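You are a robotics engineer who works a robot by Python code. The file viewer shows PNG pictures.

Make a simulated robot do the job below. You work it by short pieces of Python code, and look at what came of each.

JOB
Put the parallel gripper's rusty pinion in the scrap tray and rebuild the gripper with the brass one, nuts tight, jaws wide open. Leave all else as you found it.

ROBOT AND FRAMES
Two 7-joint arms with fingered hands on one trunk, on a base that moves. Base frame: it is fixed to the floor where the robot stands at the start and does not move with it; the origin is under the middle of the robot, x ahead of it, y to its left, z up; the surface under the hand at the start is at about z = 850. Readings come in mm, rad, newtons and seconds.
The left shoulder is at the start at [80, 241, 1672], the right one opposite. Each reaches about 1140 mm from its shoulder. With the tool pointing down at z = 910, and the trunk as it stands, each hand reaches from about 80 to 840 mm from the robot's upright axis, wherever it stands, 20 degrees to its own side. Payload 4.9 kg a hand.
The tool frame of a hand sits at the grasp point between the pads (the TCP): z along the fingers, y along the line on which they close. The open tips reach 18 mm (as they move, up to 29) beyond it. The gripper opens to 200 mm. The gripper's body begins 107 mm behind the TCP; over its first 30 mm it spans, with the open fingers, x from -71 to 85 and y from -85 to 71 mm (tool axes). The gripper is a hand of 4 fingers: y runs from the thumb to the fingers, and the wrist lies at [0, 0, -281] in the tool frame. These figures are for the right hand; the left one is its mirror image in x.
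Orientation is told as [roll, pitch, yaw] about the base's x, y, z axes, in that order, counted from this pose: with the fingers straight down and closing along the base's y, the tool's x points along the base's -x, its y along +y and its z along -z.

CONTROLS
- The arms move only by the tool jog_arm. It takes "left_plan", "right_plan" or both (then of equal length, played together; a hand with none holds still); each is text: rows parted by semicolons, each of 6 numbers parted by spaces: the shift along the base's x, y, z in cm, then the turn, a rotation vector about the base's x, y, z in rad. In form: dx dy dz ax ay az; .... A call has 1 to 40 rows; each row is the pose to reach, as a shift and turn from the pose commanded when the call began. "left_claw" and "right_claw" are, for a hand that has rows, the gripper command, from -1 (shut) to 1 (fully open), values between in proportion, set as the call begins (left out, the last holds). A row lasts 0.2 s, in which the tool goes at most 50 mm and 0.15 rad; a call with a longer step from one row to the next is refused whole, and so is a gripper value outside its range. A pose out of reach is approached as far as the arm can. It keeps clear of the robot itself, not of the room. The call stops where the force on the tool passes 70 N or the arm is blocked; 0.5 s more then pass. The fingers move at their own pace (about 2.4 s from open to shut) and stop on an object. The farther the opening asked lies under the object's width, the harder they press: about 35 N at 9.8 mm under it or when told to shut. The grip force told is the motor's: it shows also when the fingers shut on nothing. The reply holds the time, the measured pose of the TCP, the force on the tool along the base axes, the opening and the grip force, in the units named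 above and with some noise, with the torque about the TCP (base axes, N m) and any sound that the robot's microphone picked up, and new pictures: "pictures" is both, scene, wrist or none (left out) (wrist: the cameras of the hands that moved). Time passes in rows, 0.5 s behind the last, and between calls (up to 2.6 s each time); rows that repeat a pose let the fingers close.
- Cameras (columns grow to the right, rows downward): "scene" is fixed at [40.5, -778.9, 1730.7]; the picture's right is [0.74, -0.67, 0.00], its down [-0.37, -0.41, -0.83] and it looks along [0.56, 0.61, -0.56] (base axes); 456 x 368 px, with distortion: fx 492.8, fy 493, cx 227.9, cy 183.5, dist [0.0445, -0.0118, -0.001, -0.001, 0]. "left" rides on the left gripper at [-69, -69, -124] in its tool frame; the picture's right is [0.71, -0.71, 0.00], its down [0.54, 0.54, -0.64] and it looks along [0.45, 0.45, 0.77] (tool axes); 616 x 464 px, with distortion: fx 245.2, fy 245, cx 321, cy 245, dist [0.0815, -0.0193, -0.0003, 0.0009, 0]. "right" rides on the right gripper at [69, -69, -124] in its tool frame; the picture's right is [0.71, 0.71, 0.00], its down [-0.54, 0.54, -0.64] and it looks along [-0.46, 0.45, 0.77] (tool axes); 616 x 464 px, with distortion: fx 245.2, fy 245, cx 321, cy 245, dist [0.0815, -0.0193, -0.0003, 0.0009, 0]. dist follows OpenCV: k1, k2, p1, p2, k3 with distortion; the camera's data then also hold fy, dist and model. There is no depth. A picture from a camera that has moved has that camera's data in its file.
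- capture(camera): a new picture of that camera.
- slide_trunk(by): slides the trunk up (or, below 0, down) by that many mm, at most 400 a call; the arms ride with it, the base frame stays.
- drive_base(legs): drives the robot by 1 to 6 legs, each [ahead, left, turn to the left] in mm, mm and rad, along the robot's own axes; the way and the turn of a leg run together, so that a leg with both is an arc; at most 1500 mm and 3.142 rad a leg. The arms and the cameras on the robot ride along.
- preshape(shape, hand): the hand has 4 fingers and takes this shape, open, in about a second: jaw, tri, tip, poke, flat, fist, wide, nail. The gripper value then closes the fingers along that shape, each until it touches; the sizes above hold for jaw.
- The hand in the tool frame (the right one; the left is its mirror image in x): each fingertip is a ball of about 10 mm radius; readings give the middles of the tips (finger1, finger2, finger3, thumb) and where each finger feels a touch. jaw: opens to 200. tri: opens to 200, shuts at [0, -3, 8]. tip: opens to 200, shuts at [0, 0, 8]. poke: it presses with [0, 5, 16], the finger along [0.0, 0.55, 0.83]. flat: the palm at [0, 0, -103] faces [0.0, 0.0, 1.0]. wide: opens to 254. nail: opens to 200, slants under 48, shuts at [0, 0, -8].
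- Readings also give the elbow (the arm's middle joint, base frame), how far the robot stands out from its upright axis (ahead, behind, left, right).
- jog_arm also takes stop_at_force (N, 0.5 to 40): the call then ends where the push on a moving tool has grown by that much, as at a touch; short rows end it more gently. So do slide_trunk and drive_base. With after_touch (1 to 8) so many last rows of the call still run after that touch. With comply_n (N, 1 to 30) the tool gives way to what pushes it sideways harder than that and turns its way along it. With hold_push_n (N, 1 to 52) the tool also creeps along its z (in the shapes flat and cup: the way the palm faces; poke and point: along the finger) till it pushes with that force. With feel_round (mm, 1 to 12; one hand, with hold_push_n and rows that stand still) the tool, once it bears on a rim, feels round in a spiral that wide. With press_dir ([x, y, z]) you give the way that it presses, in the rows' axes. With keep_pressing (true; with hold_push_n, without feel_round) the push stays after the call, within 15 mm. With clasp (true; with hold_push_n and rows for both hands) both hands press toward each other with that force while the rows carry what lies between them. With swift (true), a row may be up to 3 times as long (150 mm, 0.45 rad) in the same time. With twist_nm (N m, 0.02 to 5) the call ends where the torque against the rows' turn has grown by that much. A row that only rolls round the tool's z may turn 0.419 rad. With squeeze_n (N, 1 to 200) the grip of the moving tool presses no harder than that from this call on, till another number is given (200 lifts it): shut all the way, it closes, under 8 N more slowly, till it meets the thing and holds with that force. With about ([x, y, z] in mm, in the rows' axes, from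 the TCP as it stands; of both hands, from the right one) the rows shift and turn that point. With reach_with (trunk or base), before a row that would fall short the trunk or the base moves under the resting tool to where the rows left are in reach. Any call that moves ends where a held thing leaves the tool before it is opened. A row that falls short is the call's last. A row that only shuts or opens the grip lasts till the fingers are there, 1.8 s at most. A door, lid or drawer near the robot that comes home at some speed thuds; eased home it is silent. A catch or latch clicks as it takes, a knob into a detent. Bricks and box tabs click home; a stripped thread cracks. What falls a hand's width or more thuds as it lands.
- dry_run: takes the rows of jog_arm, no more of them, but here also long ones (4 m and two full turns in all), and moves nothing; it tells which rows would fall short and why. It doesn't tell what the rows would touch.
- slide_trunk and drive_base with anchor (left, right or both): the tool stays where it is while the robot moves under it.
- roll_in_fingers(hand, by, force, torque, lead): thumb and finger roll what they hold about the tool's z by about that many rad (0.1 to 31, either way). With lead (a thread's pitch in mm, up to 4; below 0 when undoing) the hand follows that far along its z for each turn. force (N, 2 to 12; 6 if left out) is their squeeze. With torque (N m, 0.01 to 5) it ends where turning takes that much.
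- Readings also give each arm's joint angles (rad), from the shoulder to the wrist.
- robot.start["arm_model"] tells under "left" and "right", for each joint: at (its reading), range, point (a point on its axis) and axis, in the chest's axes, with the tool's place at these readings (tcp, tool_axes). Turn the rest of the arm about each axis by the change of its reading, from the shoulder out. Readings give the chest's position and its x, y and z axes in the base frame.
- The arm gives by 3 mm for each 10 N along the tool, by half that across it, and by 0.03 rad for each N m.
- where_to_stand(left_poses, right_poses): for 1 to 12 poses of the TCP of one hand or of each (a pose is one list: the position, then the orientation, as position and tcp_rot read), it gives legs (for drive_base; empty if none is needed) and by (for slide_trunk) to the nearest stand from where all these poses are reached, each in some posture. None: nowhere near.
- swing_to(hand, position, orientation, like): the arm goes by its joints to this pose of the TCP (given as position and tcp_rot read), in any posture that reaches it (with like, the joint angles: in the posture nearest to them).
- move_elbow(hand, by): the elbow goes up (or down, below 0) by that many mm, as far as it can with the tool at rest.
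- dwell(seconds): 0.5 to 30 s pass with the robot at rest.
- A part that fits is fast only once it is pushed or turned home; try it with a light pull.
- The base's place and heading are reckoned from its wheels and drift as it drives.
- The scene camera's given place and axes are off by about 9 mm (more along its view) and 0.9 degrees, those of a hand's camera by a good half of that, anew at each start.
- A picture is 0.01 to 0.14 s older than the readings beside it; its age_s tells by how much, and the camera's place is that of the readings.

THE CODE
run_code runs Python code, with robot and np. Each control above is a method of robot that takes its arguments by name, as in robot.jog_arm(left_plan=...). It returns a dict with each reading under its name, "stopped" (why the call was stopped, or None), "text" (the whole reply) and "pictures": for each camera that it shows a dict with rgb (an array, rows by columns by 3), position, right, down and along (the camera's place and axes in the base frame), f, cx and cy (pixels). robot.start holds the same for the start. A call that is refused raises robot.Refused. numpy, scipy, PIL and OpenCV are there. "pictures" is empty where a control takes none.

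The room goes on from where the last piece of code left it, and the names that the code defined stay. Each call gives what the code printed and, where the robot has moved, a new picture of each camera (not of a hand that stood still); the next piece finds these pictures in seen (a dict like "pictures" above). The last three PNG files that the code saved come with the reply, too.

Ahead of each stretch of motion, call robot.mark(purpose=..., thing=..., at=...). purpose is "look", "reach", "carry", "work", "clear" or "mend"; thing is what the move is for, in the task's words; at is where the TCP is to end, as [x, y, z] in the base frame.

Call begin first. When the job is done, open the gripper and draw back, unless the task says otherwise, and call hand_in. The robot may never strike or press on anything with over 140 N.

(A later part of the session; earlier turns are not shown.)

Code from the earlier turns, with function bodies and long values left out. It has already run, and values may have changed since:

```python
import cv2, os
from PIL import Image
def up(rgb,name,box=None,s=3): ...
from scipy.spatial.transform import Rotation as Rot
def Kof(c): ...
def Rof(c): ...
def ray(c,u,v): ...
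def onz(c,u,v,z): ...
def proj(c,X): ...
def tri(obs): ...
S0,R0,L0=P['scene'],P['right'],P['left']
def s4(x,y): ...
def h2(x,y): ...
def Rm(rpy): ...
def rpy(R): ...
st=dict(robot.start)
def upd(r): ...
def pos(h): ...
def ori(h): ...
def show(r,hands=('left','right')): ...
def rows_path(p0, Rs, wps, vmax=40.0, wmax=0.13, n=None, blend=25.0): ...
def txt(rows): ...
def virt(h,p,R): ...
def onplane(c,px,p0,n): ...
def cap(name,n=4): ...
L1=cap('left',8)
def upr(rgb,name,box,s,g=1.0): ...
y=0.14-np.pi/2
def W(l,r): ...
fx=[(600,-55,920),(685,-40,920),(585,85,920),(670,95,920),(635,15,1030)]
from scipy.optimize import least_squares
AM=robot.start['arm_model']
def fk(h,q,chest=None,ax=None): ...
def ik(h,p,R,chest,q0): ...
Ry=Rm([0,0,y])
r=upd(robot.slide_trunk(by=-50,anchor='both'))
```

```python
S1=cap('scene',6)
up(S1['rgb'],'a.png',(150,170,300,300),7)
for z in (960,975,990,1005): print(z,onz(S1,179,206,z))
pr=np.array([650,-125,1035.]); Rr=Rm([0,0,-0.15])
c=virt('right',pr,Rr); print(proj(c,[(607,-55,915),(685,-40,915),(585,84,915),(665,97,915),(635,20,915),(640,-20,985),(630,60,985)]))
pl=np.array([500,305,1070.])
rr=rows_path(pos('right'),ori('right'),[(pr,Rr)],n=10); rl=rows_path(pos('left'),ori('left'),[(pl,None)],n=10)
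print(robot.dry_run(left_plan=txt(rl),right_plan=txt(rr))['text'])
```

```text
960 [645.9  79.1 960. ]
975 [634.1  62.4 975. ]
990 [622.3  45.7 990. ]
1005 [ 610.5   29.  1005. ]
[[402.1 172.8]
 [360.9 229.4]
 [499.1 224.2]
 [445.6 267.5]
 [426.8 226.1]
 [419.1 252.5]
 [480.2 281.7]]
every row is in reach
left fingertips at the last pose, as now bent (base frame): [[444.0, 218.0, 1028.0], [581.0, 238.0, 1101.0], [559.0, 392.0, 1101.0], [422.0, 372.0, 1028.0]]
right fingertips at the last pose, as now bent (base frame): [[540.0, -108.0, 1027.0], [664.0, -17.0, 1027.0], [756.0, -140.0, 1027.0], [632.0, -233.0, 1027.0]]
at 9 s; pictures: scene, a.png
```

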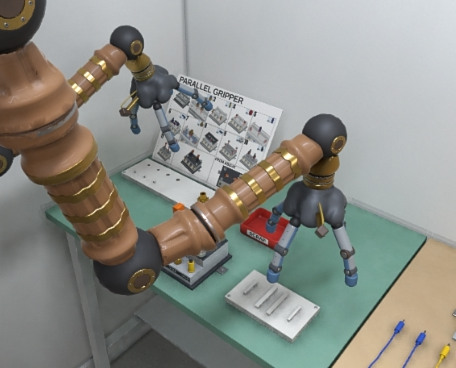

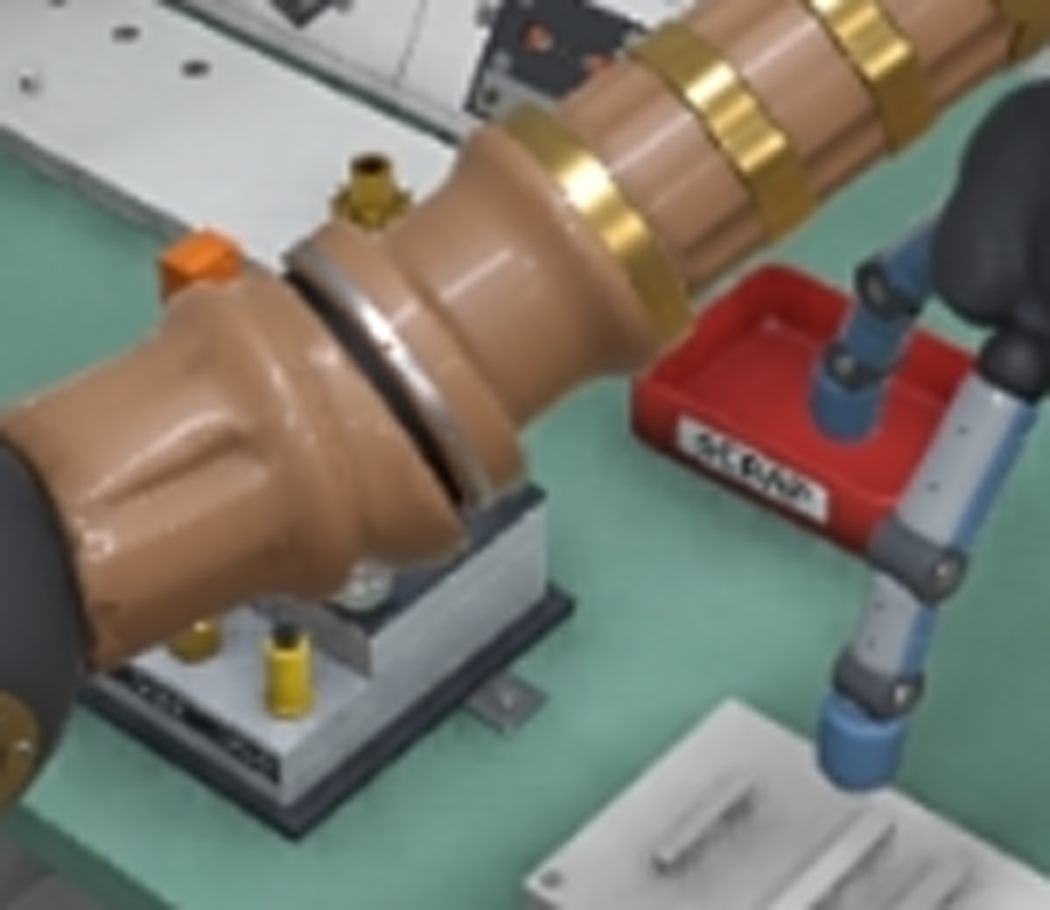

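```python
pr=np.array([632,-90,1025.]); Rr=Rm([0,0,-0.1])
pl=np.array([500,305,1070.])
rr=rows_path(pos('right'),ori('right'),[(pr,Rr)],n=10); rl=rows_path(pos('left'),ori('left'),[(pl,None)],n=10)
robot.mark(purpose='reach',thing="the gripper's right jaw finger",at=pr.tolist())
r=upd(robot.jog_arm(left_plan=txt(rl),right_plan=txt(rr),left_claw=-0.5)); show(r)
V={}
def view(name,n=4):
    c=cap('right',n); c['p']=pos('right'); c['R']=ori('right'); V[name]=c; return c
c=view('a1')
upr(c['rgb'],'a.png',(280,90,520,320),5)
```

```text
t 12.3 stopped: None
  left p [495.1, 305.4, 1071.5] rot [0.357, 0.337, -2.154] F [0.1, -1.0, -0.1] T [-0.03, -0.01, 0.0] w 50.9 gf 0.0
  right p [629.4, -89.3, 1027.4] rot [-0.003, 0.004, -0.096] F [0.0, 0.2, 0.3] T [0.01, -0.03, -0.03] w 200.1 gf 0.0
  | left joints allow a turn about the tool's z of: [3.491, 0.0]
  | right joints allow a turn about the tool's z of: [4.014, -1.745]
at 12 s; pictures: scene, right, left, a.png
```

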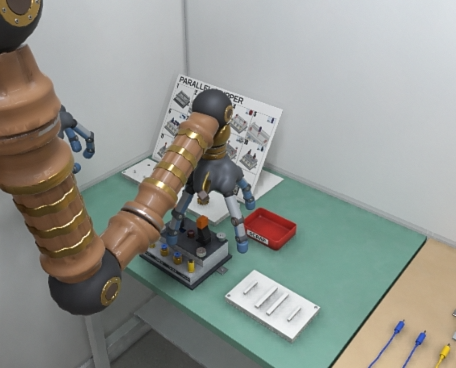

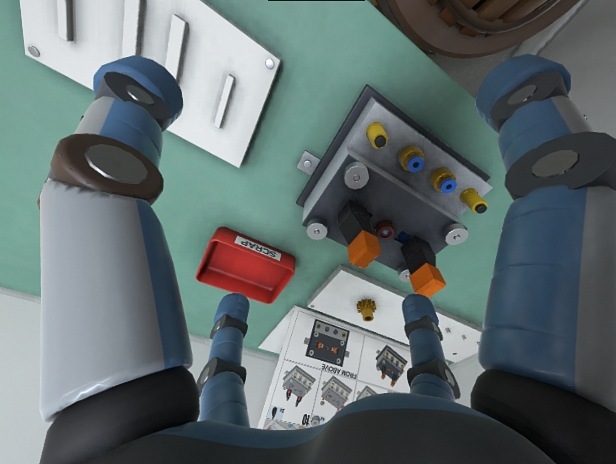

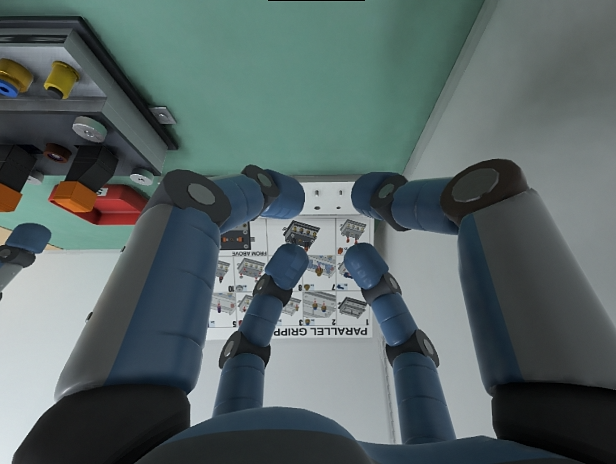

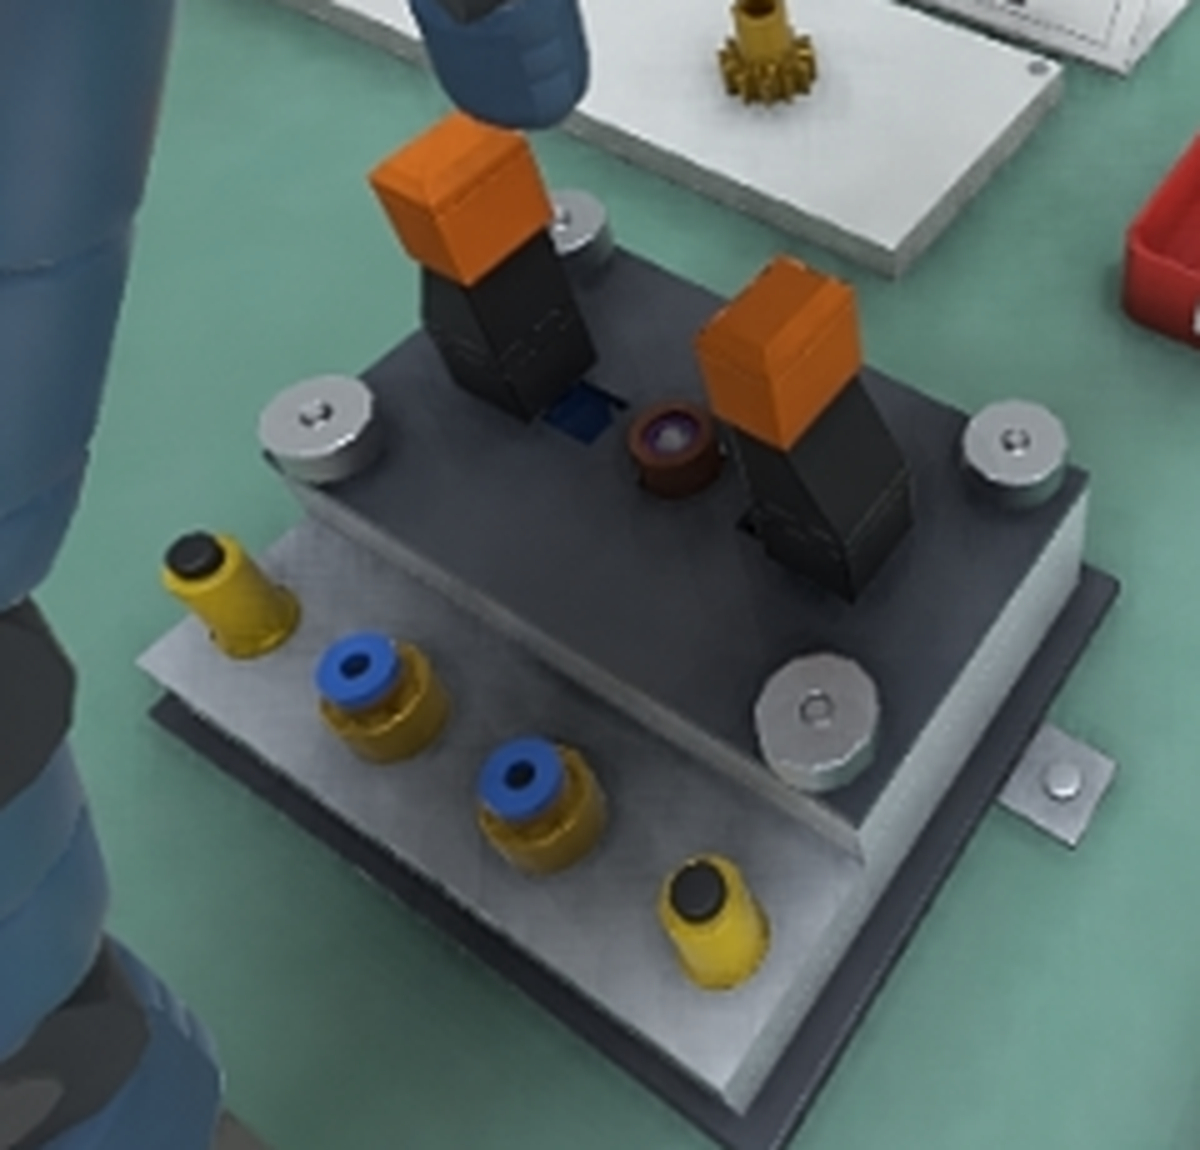

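```python
L2=cap('left',6)
upr(L2['rgb'],'a.png',(0,10,190,240),6,.75)
upr(V['a1']['rgb'],'b.png',(295,150,475,305),8,.65)
print(V['a1']['position'],V['a1']['R'].T@(V['a1']['position']-V['a1']['p']),st['right_joint angles'],st['right_elbow'],st['chest position'])
```

```text
[ 556.  -151.  1150.6] [  67.6  -68.8 -122.7] [-0.403, 0.049, 0.07, 1.941, -0.005, -1.993, -1.143] [256.9, -217.0, 1178.7] [119.1, 1.4, 1622.7]
at 12 s; pictures: a.png, b.png
```

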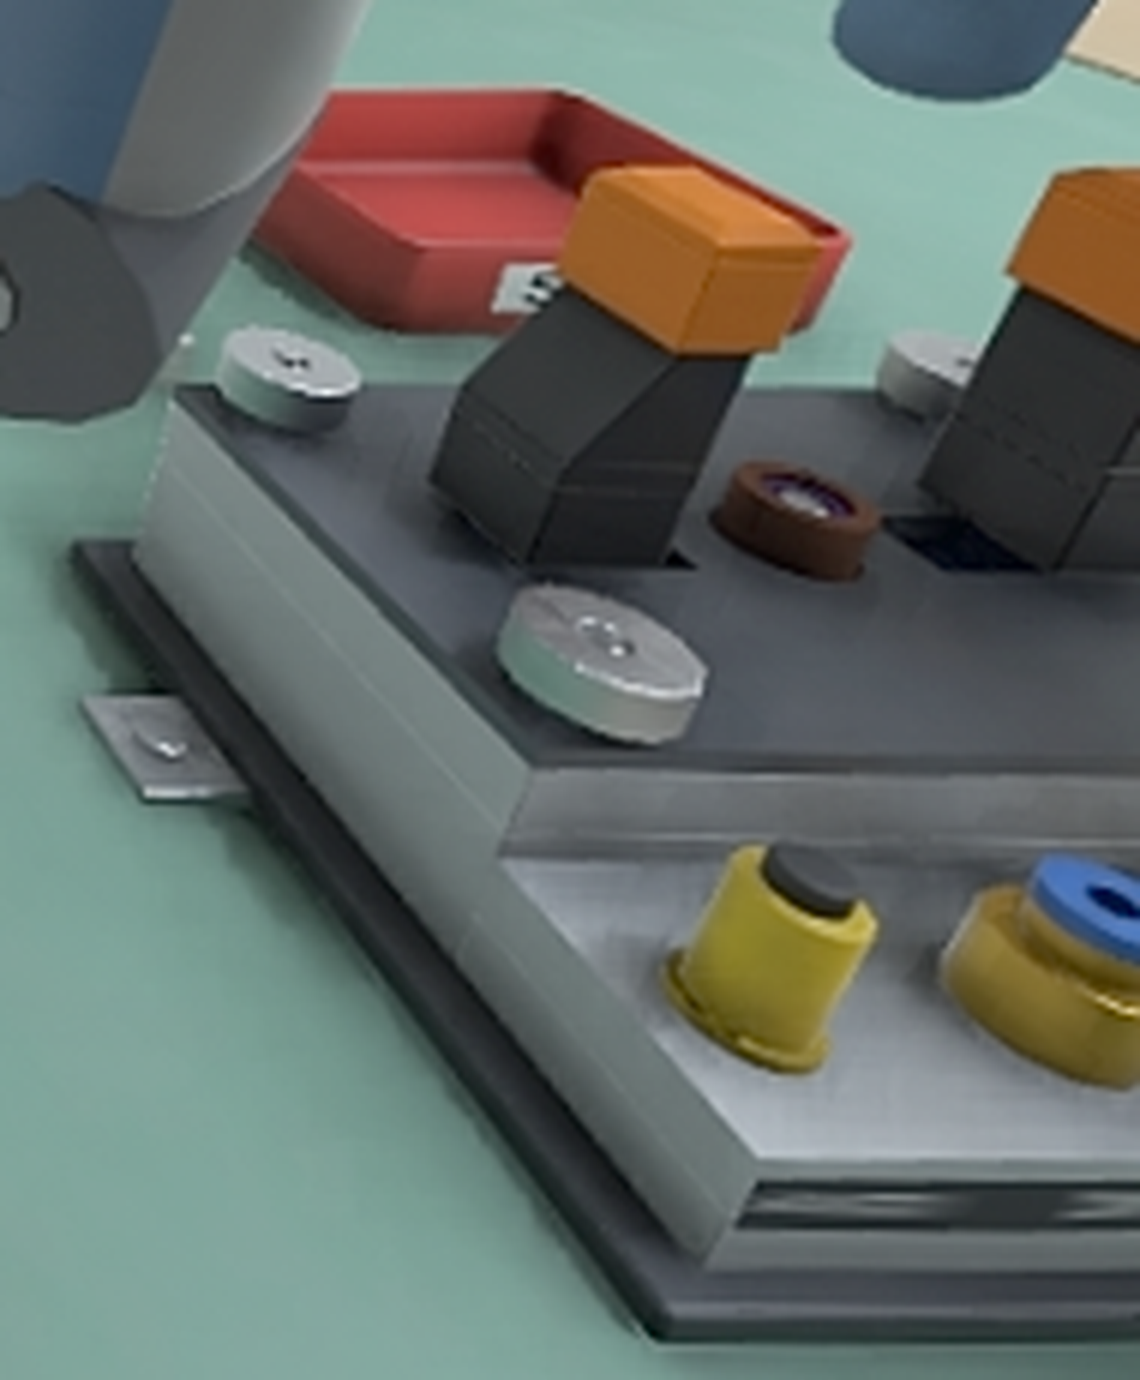

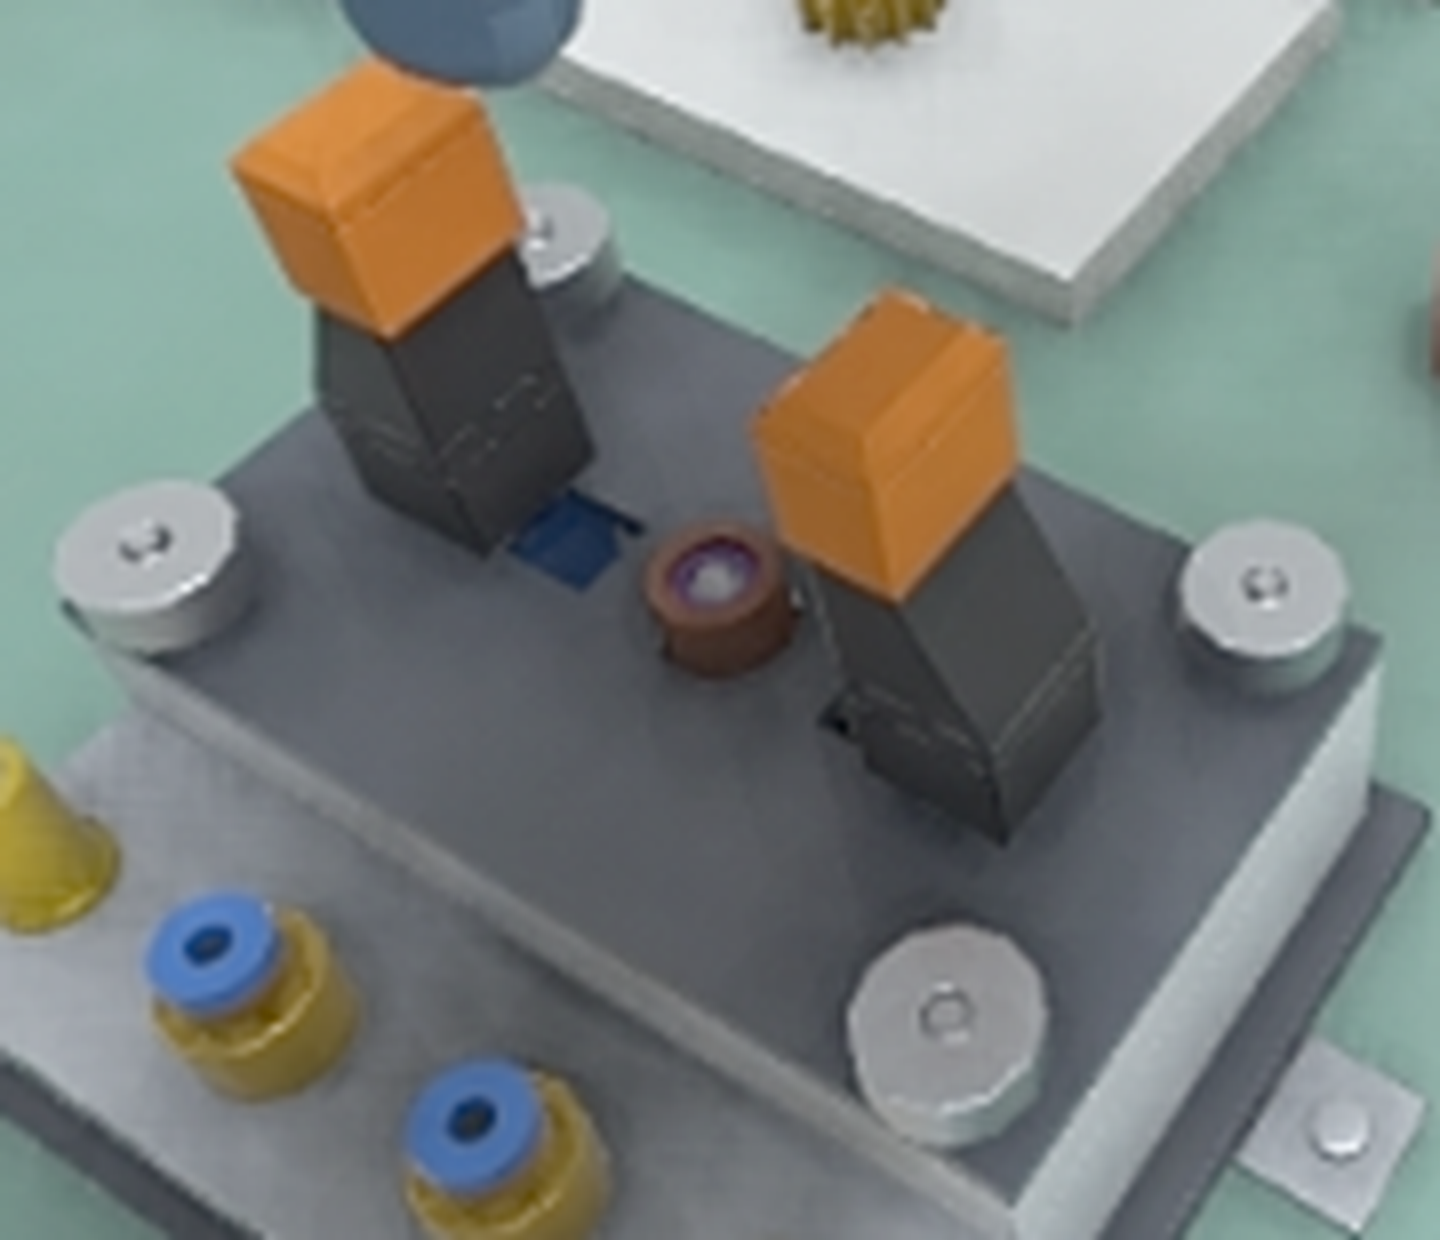

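```python
def rp(box,s):
    x0,y0,x1,y1=box
    return lambda x,y:(x1-.5-(x+.5)/s, y1-.5-(y+.5)/s)
fa=rp((295,150,475,305),8); fl=rp((0,10,190,240),6); fa5=rp((280,90,520,320),5)
OB={}
def ob(view,f,d):
    for k,p in d.items(): OB.setdefault(k,{})[view]=f(*p)
ob('a1',fa,dict(nFL=(147,543),nFR=(947,1012),nBR=(1265,586),nBL=(535,231),hub=(714,577),fitL=(207,945),fitR=(472,1120),tabR=(1341,1128),cFR=(1017,1210),cBR=(1383,637),jLfi=(486,558),jLbi=(597,452),jRfo=(1005,845),jRbo=(1103,713),pLfi=(391,341),pRfo=(893,601),baseBR=(1432,812),wpFR=(1071,281)))
ob('a1',fa5,dict(silL=(195,553),silR=(698,892),stepFL=(137,662),stepFR=(742,1115),wpscr=(1038,68),brass=(761,6)))
ob('L2',fl,dict(nFL=(603,638),nBL=(292,358),nBR=(968,361),hub=(805,497),fitL=(1112,902),jLfi=(668,567),silL=(815,870),stepFL=(757,1160),pLfi=(779,348)))
VV={'a1':V['a1'],'L2':L2}
for k,o in OB.items():
    if len(o)>1: print(k,*tri([(VV[n],*p) for n,p in o.items()]))
```

```text
nFL [592.1  75.2 928.2] [0.1, 0.1]
nBR [686.  -50.6 930.5] [1.6, 1.6]
nBL [666.7  86.3 928.4] [0.8, 0.8]
hub [638.9  11.7 926.8] [0.7, 0.7]
fitL [563.2  23.4 915.6] [0.3, 0.3]
jLfi [622.1  43.7 920.6] [0.1, 0.1]
pLfi [622.8  40.6 969.2] [1.1, 1.1]
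silL [557.   68.  920.7] [0.4, 0.4]
stepFL [534.6  81.5 888. ] [0.8, 0.8]
at 12 s; pictures: none, as the robot has not moved
```

```python
A=V['a1']
N={k:onz(A,*OB[k]['a1'],928.5) for k in ('nFL','nFR','nBR','nBL')}
print(N); C0=np.mean(list(N.values()),0)
d=(N['nFL']+N['nBL']-N['nFR']-N['nBR']); th=np.arctan2(d[1],d[0])-np.pi/2; d2=(N['nBL']+N['nBR']-N['nFR']-N['nFL']); print(C0,np.degrees(th),np.degrees(np.arctan2(d2[1],d2[0])),np.linalg.norm(d)/2,np.linalg.norm(d2)/2)
u=np.array([np.cos(th),np.sin(th),0]); v=np.array([-u[1],u[0],0])
def loc(X): d=np.array(X)-C0; return np.array([d@u,d@v,X[2]])
for k,z in dict(hub=927,cFR=917,cBR=917,jLfi=919.5,jLbi=919.5,jRfo=919.5,jRbo=919.5,pLfi=968,pRfo=968,fitL=915.6,fitR=915.6,silL=920.7,silR=920.7,stepFL=888,stepFR=888).items(): print(k,loc(onz(A,*OB[k]['a1'],z)))
print('nut dia',np.linalg.norm(onz(A,*fa(848,1012),928.5)-onz(A,*fa(1046,1012),928.5)))
print('hub dia',np.linalg.norm(onz(A,*fa(648,585),927)-onz(A,*fa(783,570),927)))
fo=loc(onz(L2,*fl(527,567),920));print('jLfo',fo)
pl_=C0+u*fo[0]
for n,p in dict(shoulder=(565,468),taperTop=(680,355),padlow_o=(678,352),padhi_o=(718,257),padhi_i=(820,255),top_o=(722,240),foot_i=(668,567),body_i=(752,352)).items(): print(n,loc(onplane(L2,fl(*p),pl_,u)))
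```

```text
{'nFL': array([592. ,  74.8, 928.5]), 'nFR': array([612.4, -60.9, 928.5]), 'nBR': array([685.5, -50.7, 928.5]), 'nBL': array([665.9,  85.4, 928.5])}
[639.   12.2 928.5] 8.36490477320599 8.070542734475028 137.38473554952094 74.1947396568513
hub [ -1.  -1. 927.]
cFR [-48.6 -85.9 917. ]
cBR [ 45.2 -84.  917. ]
jLfi [-11.8  34.4 919.5]
jLbi [ 11.7  34.9 919.5]
jRfo [-11.6 -57.8 919.5]
jRbo [ 12.2 -57.5 919.5]
pLfi [-12.4  30.7 968. ]
pRfo [-12.4 -47.9 968. ]
fitL [-73.   22.3 915.6]
fitR [-72.8 -22.9 915.6]
silL [-72.6  67.4 920.7]
silR [-72.8 -68.2 920.7]
stepFL [-92.4  84.2 888. ]
stepFR [-93.3 -88.7 888. ]
nut dia 23.505808152528424
hub dia 18.576242816160192
jLfo [-12.3  59.  920. ]
shoulder [-12.3  59.5 943.5]
taperTop [-12.3  48.2 968.9]
padlow_o [-12.3  48.7 969.6]
padhi_o [-12.3  49.1 989.4]
padhi_i [-12.3  32.8 990.1]
top_o [-12.3  49.6 992.8]
foot_i [-12.3  34.1 920.9]
body_i [-12.3  36.5 969.9]
at 12 s; pictures: none, as the robot has not moved
```

```python
def W(a,b,z): return np.array([C0[0],C0[1],0])+u*a+v*b+np.array([0,0,z])
YW=th-np.pi/2; RW=Rm([0,0,YW])
robot.mark(purpose='reach',thing="the gripper's right jaw finger",at=W(0,-46,960).tolist())
r=upd(robot.preshape(shape='tip',hand='right')); show(r,['right']); print(r['right_fingertips'])
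rr=rows_path(pos('right'),ori('right'),[(W(0,-46,1028),RW)])
print(len(rr),robot.dry_run(right_plan=txt(rr))['text'])
```

```text
t 13.2 stopped: None
  right p [629.6, -89.2, 1027.4] rot [-0.003, 0.004, -0.096] F [-0.1, 0.7, 0.5] T [-0.01, -0.01, -0.05] w 200.1 gf 0.0
[[143.2, 0.3, -10.7], [0.1, 109.2, 7.9], [-143.3, -0.9, -10.2], [0.0, -109.3, 7.6]]
13 every row is in reach
right fingertips at the last pose, as now bent (base frame): [[626.0, 108.0, 1037.0], [754.0, -18.0, 1018.0], [667.0, -175.0, 1037.0], [537.0, -49.0, 1018.0]]
at 13 s; pictures: scene
```

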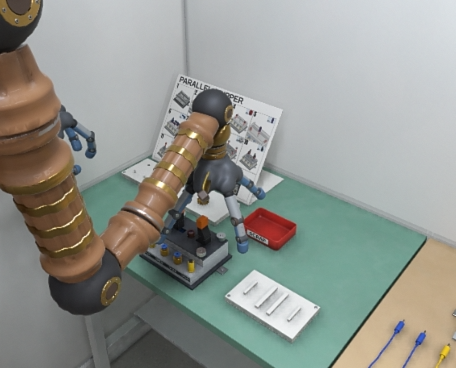

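```python
def claw(w): return float(np.clip(w/100.-1,-1,1))
def go(wps,w=None,h='right',n=None,vmax=40.,wmax=.13,blend=25.,hold=0,quiet=False,**kw):
    rows=rows_path(pos(h),ori(h),wps,vmax=vmax,wmax=wmax,n=n,blend=blend)
    if hold: rows=np.vstack([rows]+[rows[-1:]]*hold)
    kw[h+'_plan']=txt(rows)
    if w is not None: kw[h+'_claw']=claw(w)
    r=upd(robot.jog_arm(**kw))
    if not quiet: show(r,[h]); print('  loc',loc(pos(h)),'tips',r[h+'_fingertips'])
    return r
r=go([(W(0,-45,1030),RW)],w=60)
c=view('a2'); print(st['right_joint angles'],st['right_elbow'],st['chest position'])
up(c['rgb'],'a.png',None,2)
```

```text
t 16.3 stopped: None
  right p [645.9, -33.6, 1027.7] rot [0.003, 0.002, -1.426] F [0.3, -0.5, -0.3] T [0.03, 0.0, 0.0] w 58.4 gf 0.0
  | right joints allow a turn about the tool's z of: [2.793, -3.316]
  loc [   0.2  -46.3 1027.7] tips [[138.6, -0.3, -7.0], [-0.2, 27.0, 2.4], [-139.5, -0.2, -7.0], [-0.5, -34.7, 4.3]]
[-0.501, 0.122, 0.079, 1.859, -0.009, -1.976, 0.276] [284.7, -198.1, 1185.3] [119.3, 1.6, 1622.7]
at 16 s; pictures: scene, right, a.png
```

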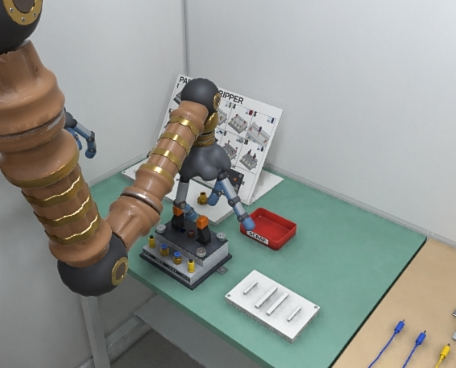

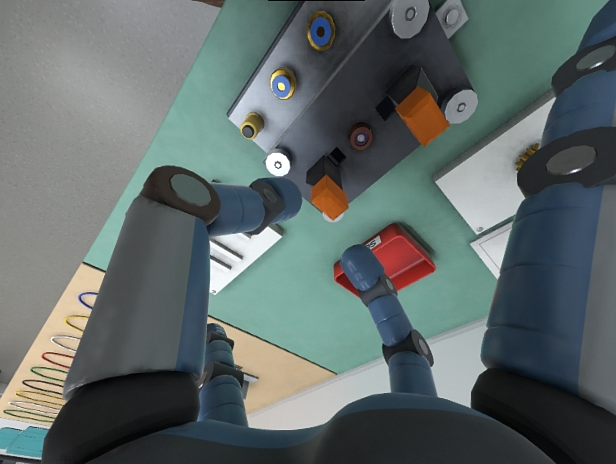

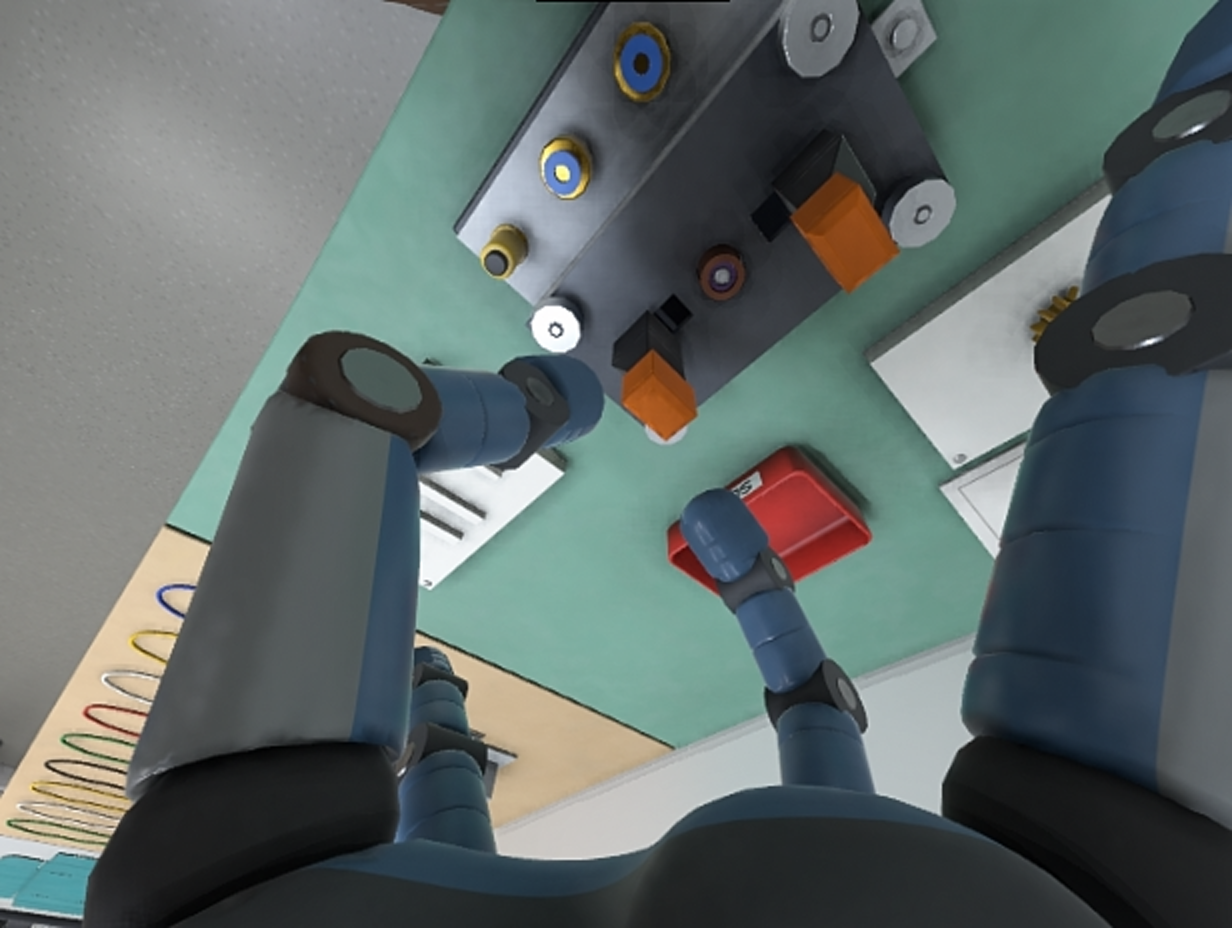

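```python
o=robot.capture(camera='left'); print(o.keys()); print(o['text'])
S2=cap('scene',6); L3=cap('left',4)
up(S2['rgb'],'a.png',(150,140,280,280),8)
upr(L3['rgb'],'b.png',(0,60,200,360),4,.8)
up(V['a2']['rgb'],'c.png',(220,0,490,300),5)
```

```text
dict_keys(['stopped', 'text', 'taken', 'pictures'])
taken
at 16 s; pictures: a.png, b.png, c.png
```

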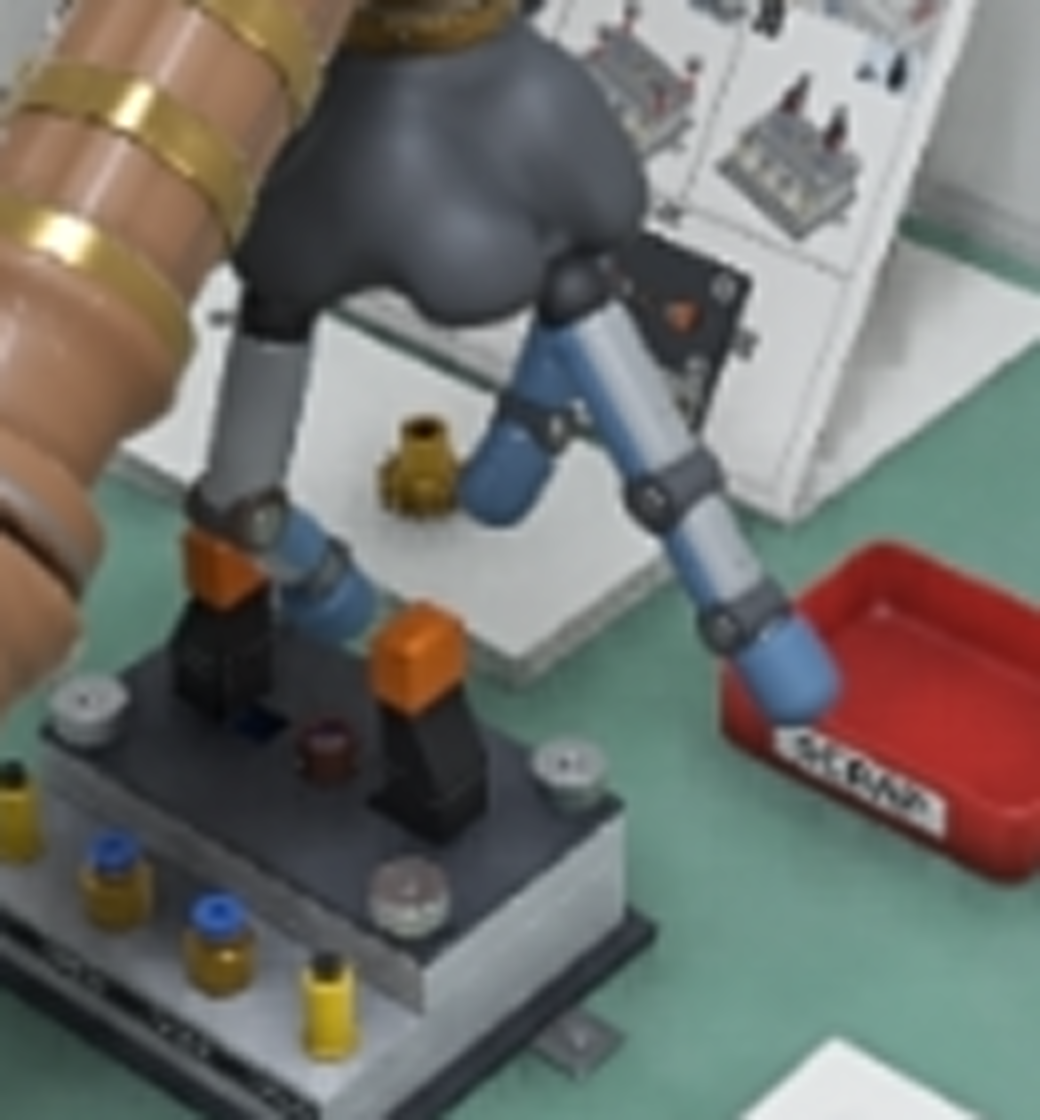

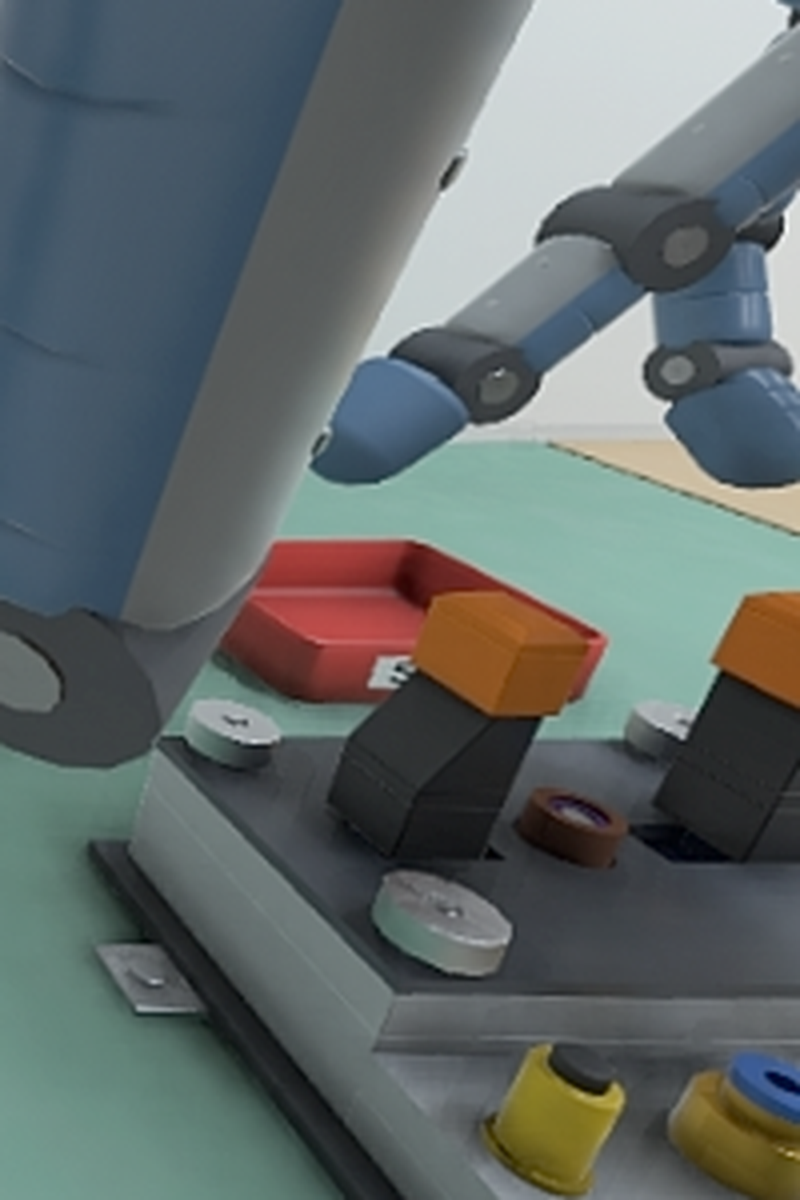

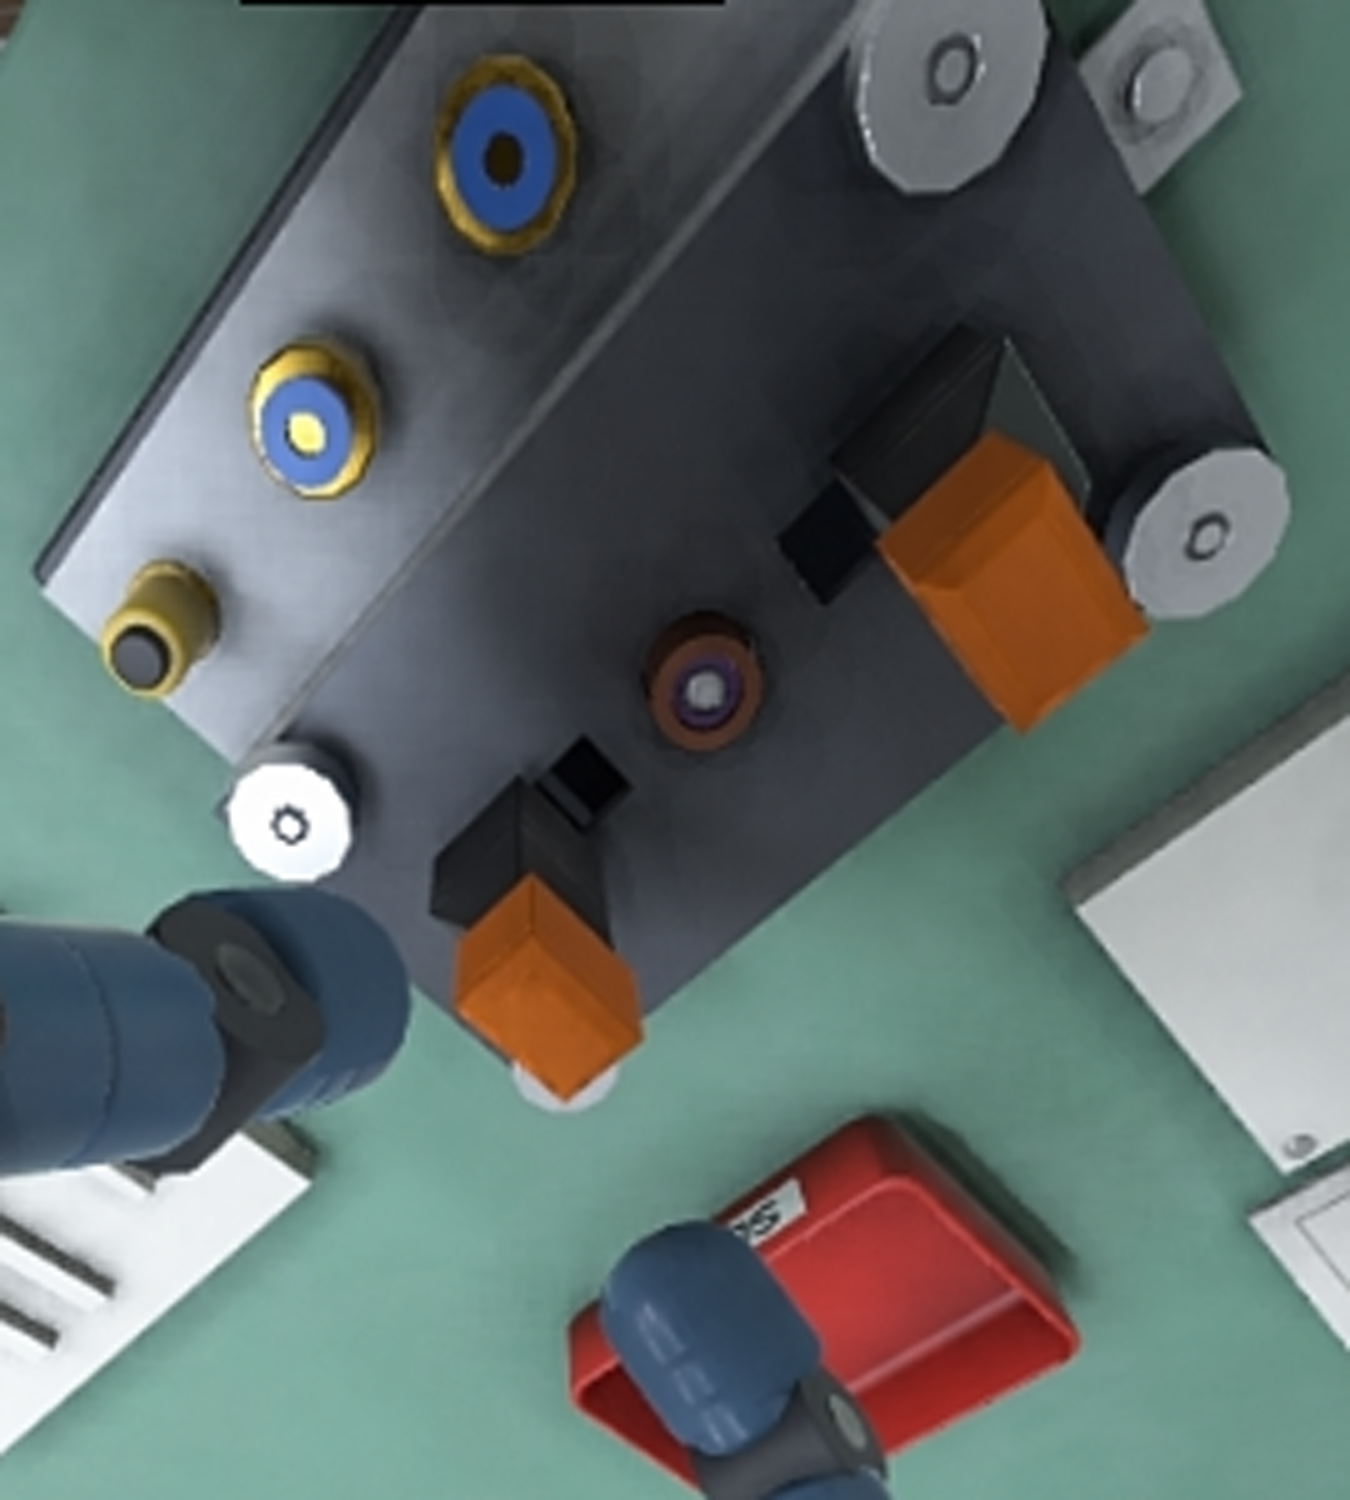

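```python
def npx(box,s):
    x0,y0,x1,y1=box
    return lambda x,y:(x0-.5+(x+.5)/s, y0-.5+(y+.5)/s)
f2=npx((220,0,490,300),5)
ob('a2',f2,dict(nFL=(953,70),nFR=(289,824),nBL=(1207,537),hub=(705,690),fitL=(504,158),fitR=(306,433),silR=(139,655),stepFR=(41,591),wpFR=(1077,908),wpscr=(1298,1146),jLfi=(831,462),tabL=(1165,82)))
ob('L2',fl,dict(tabL=(165,742)))
VV['a2']=V['a2']
for k,o in OB.items():
    if 'a1' in o and 'a2' in o: 
        X,e=tri([(VV[n],*o[n]) for n in ('a1','a2')]); print(k,X,loc(X),e)
c=V['a2']; im=cv2.resize(c['rgb'],None,fx=2,fy=2,interpolation=cv2.INTER_CUBIC)
def circ(im,c,X,r,s,box=(0,0),col=(255,0,0)):
    d=X-c['position']; d/=np.linalg.norm(d); e1=np.cross(d,[0.1,0.2,1]);e1/=np.linalg.norm(e1);e2=np.cross(d,e1)
    pts=proj(c,[X+r*(np.cos(t)*e1+np.sin(t)*e2) for t in np.linspace(0,6.283,40)])
    cv2.polylines(im,[(((pts-np.array(box[:2])+.5)*s-.5)*16).astype(np.int32)],True,col,1,cv2.LINE_AA,4)
for t in st['right_fingertips']: circ(im,c,c['p']+c['R']@np.array(t),10,2)
Image.fromarray(im).save('a.png')
c=V['a1']; im=cv2.resize(c['rgb'],None,fx=2,fy=2,interpolation=cv2.INTER_CUBIC)
for t in robot.start['right_fingertips']: circ(im,c,c['p']+c['R']@np.array(t),10,2)
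Image.fromarray(im).save('b.png')
```

```text
nFL [594.   73.4 930.1] [-35.6  67.1 930.1] [2.2, 2.2]
nFR [613.7 -61.4 929.8] [-35.6 -69.1 929.8] [1.6, 1.6]
nBL [666.9  83.7 930.8] [ 38.   66.7 930.8] [1.9, 1.9]
hub [640.   11.2 927.1] [  0.9  -1.1 927.1] [1.8, 1.8]
fitL [565.7  23.1 916.1] [-70.9  21.5 916.1] [2.3, 2.3]
fitR [572.4 -21.1 915.5] [-70.7 -23.2 915.5] [2.1, 2.1]
jLfi [624.3  43.5 921.2] [ -9.9  33.1 921.2] [2.4, 2.4]
wpFR [755.   53.1 872.2] [120.8  23.7 872.2] [1.9, 1.9]
silR [578.7 -65.6 919.9] [-70.9 -68.2 919.9] [1.8, 1.8]
stepFR [561.7 -87.5 880.7] [-90.9 -87.4 880.7] [2.1, 2.1]
wpscr [855.9  74.  875.6] [223.6  29.7 875.6] [1.9, 1.9]
at 16 s; pictures: a.png, b.png
```

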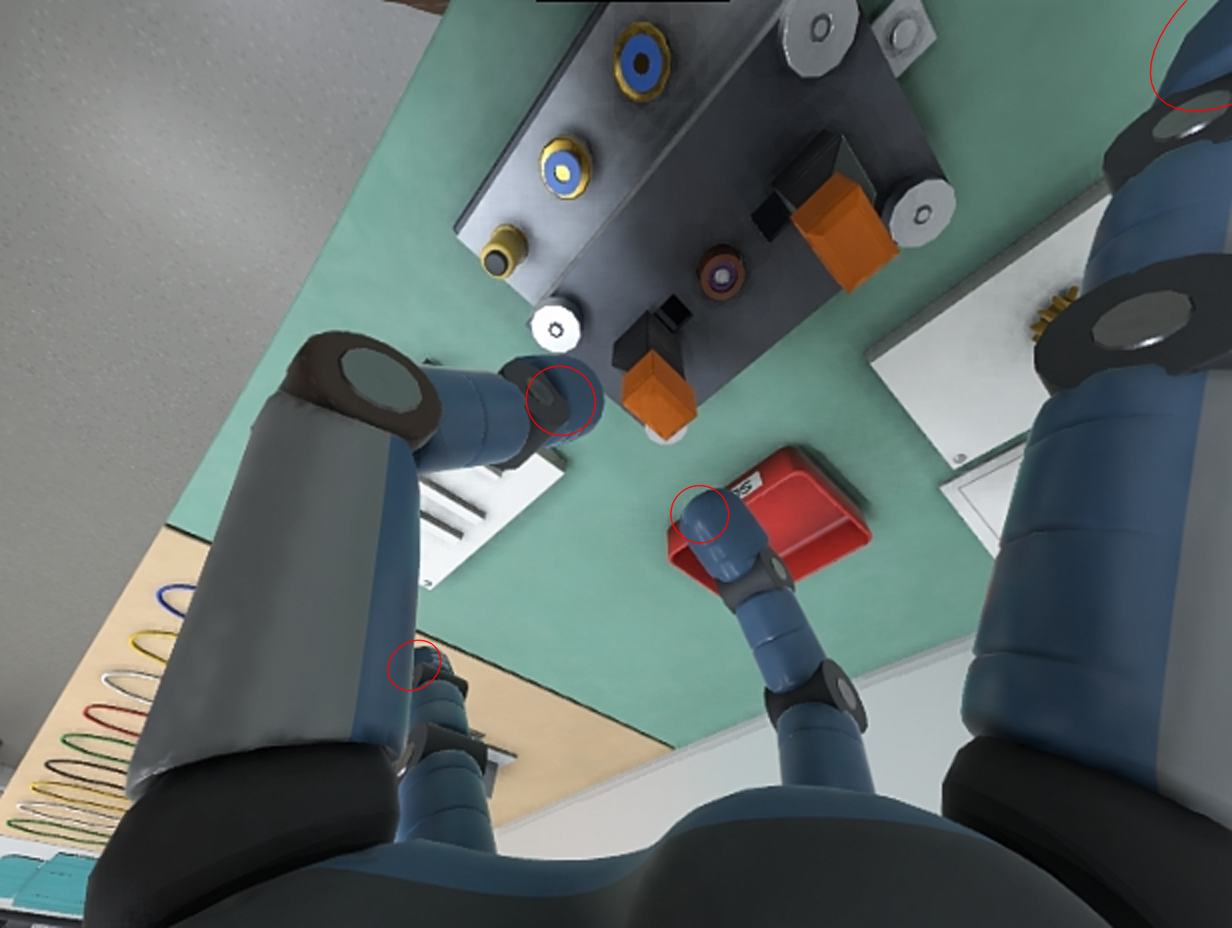

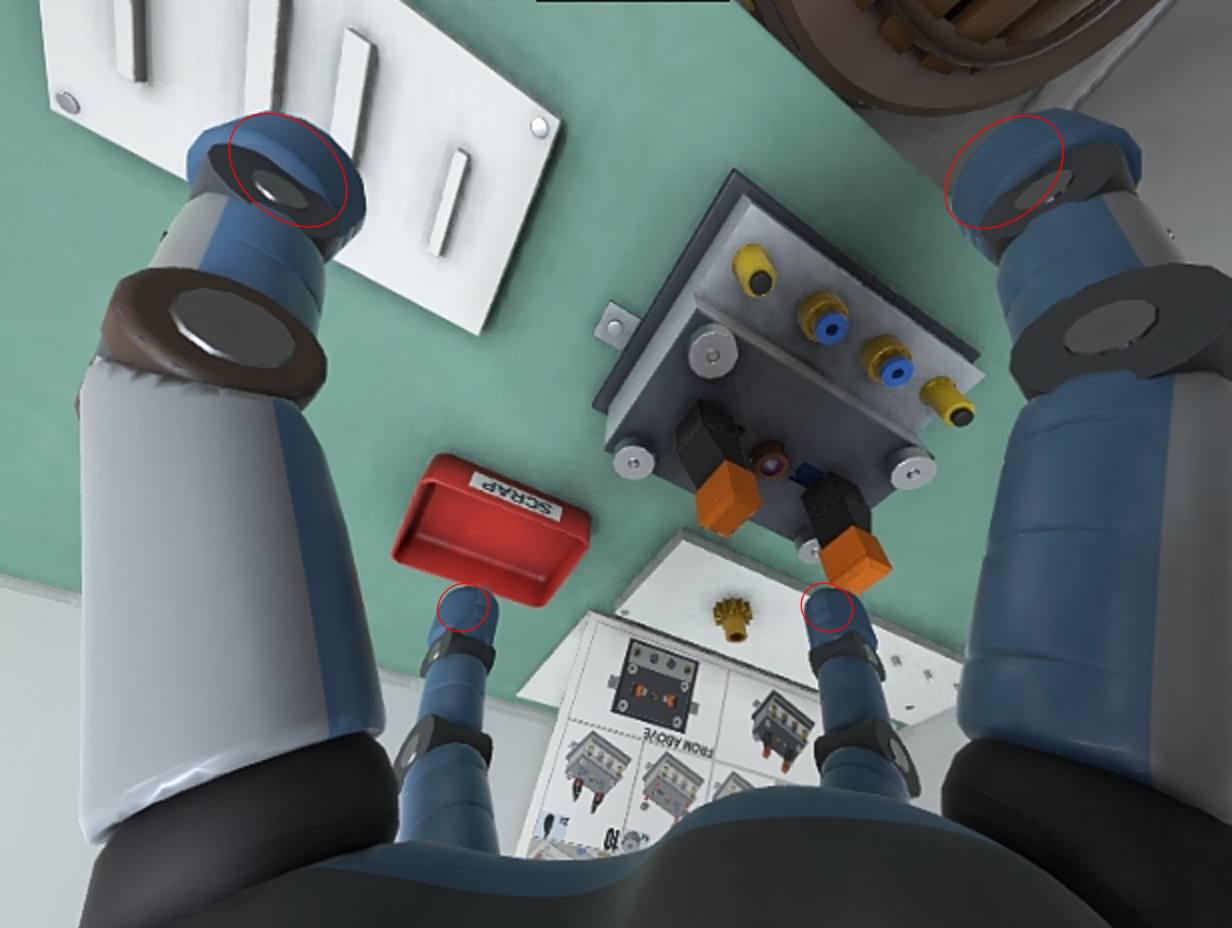

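```python
cs=[robot.capture(camera='right')['pictures']['right'] for i in range(5)]
with np.printoptions(precision=4):
    for c in cs: print(c['position'],c['along'])
def mosaic(items,name,r=12,s=10,cols=6,g=.75):
    tiles=[]
    for lab,c,(x,y) in items:
        M=np.array([[s,0,-(x-r)*s],[0,s,-(y-r)*s]],float)
        t=cv2.warpAffine((255*(c['rgb']/255.)**g).astype(np.uint8),M,(2*r*s,2*r*s),flags=cv2.INTER_LANCZOS4)
        m=r*s
        for a,b in (((m-30,m),(m-8,m)),((m+8,m),(m+30,m)),((m,m-30),(m,m-8)),((m,m+8),(m,m+30))): cv2.line(t,a,b,(255,0,0),1)
        t[m,m]=(255,0,0)
        cv2.putText(t,lab,(3,14),0,.5,(0,255,255),1); t[0]=0;t[:,0]=0
        tiles.append(t)
    while len(tiles)%cols: tiles.append(np.zeros_like(tiles[0]))
    Image.fromarray(np.vstack([np.hstack(tiles[i:i+cols]) for i in range(0,len(tiles),cols)])).save(name)
ob('a1',h2,dict(chBR=(587,612),rpBL=(481,334),tabR=(615,326)))
ob('a2',h2,dict(chBR=(941,487),rpBL=(565,471)))
ob('a1',fa,dict(tabR=(1341,1128)))
ks=[k for k,o in OB.items() if 'a1' in o and 'a2' in o]
mosaic([(k+' '+n,VV[n],OB[k][n]) for k in ks for n in ('a1','a2')],'a.png')
```

```text
[ 567.3   23.8 1151.5] [ 0.5163 -0.3837 -0.7657]
[ 567.3   23.8 1151.5] [ 0.5163 -0.3837 -0.7657]
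[ 567.3   23.8 1151.5] [ 0.5163 -0.3837 -0.7657]
[ 567.3   23.8 1151.5] [ 0.5163 -0.3837 -0.7657]
[ 567.3   23.8 1151.5] [ 0.5163 -0.3837 -0.7657]
at 16 s; pictures: a.png
```

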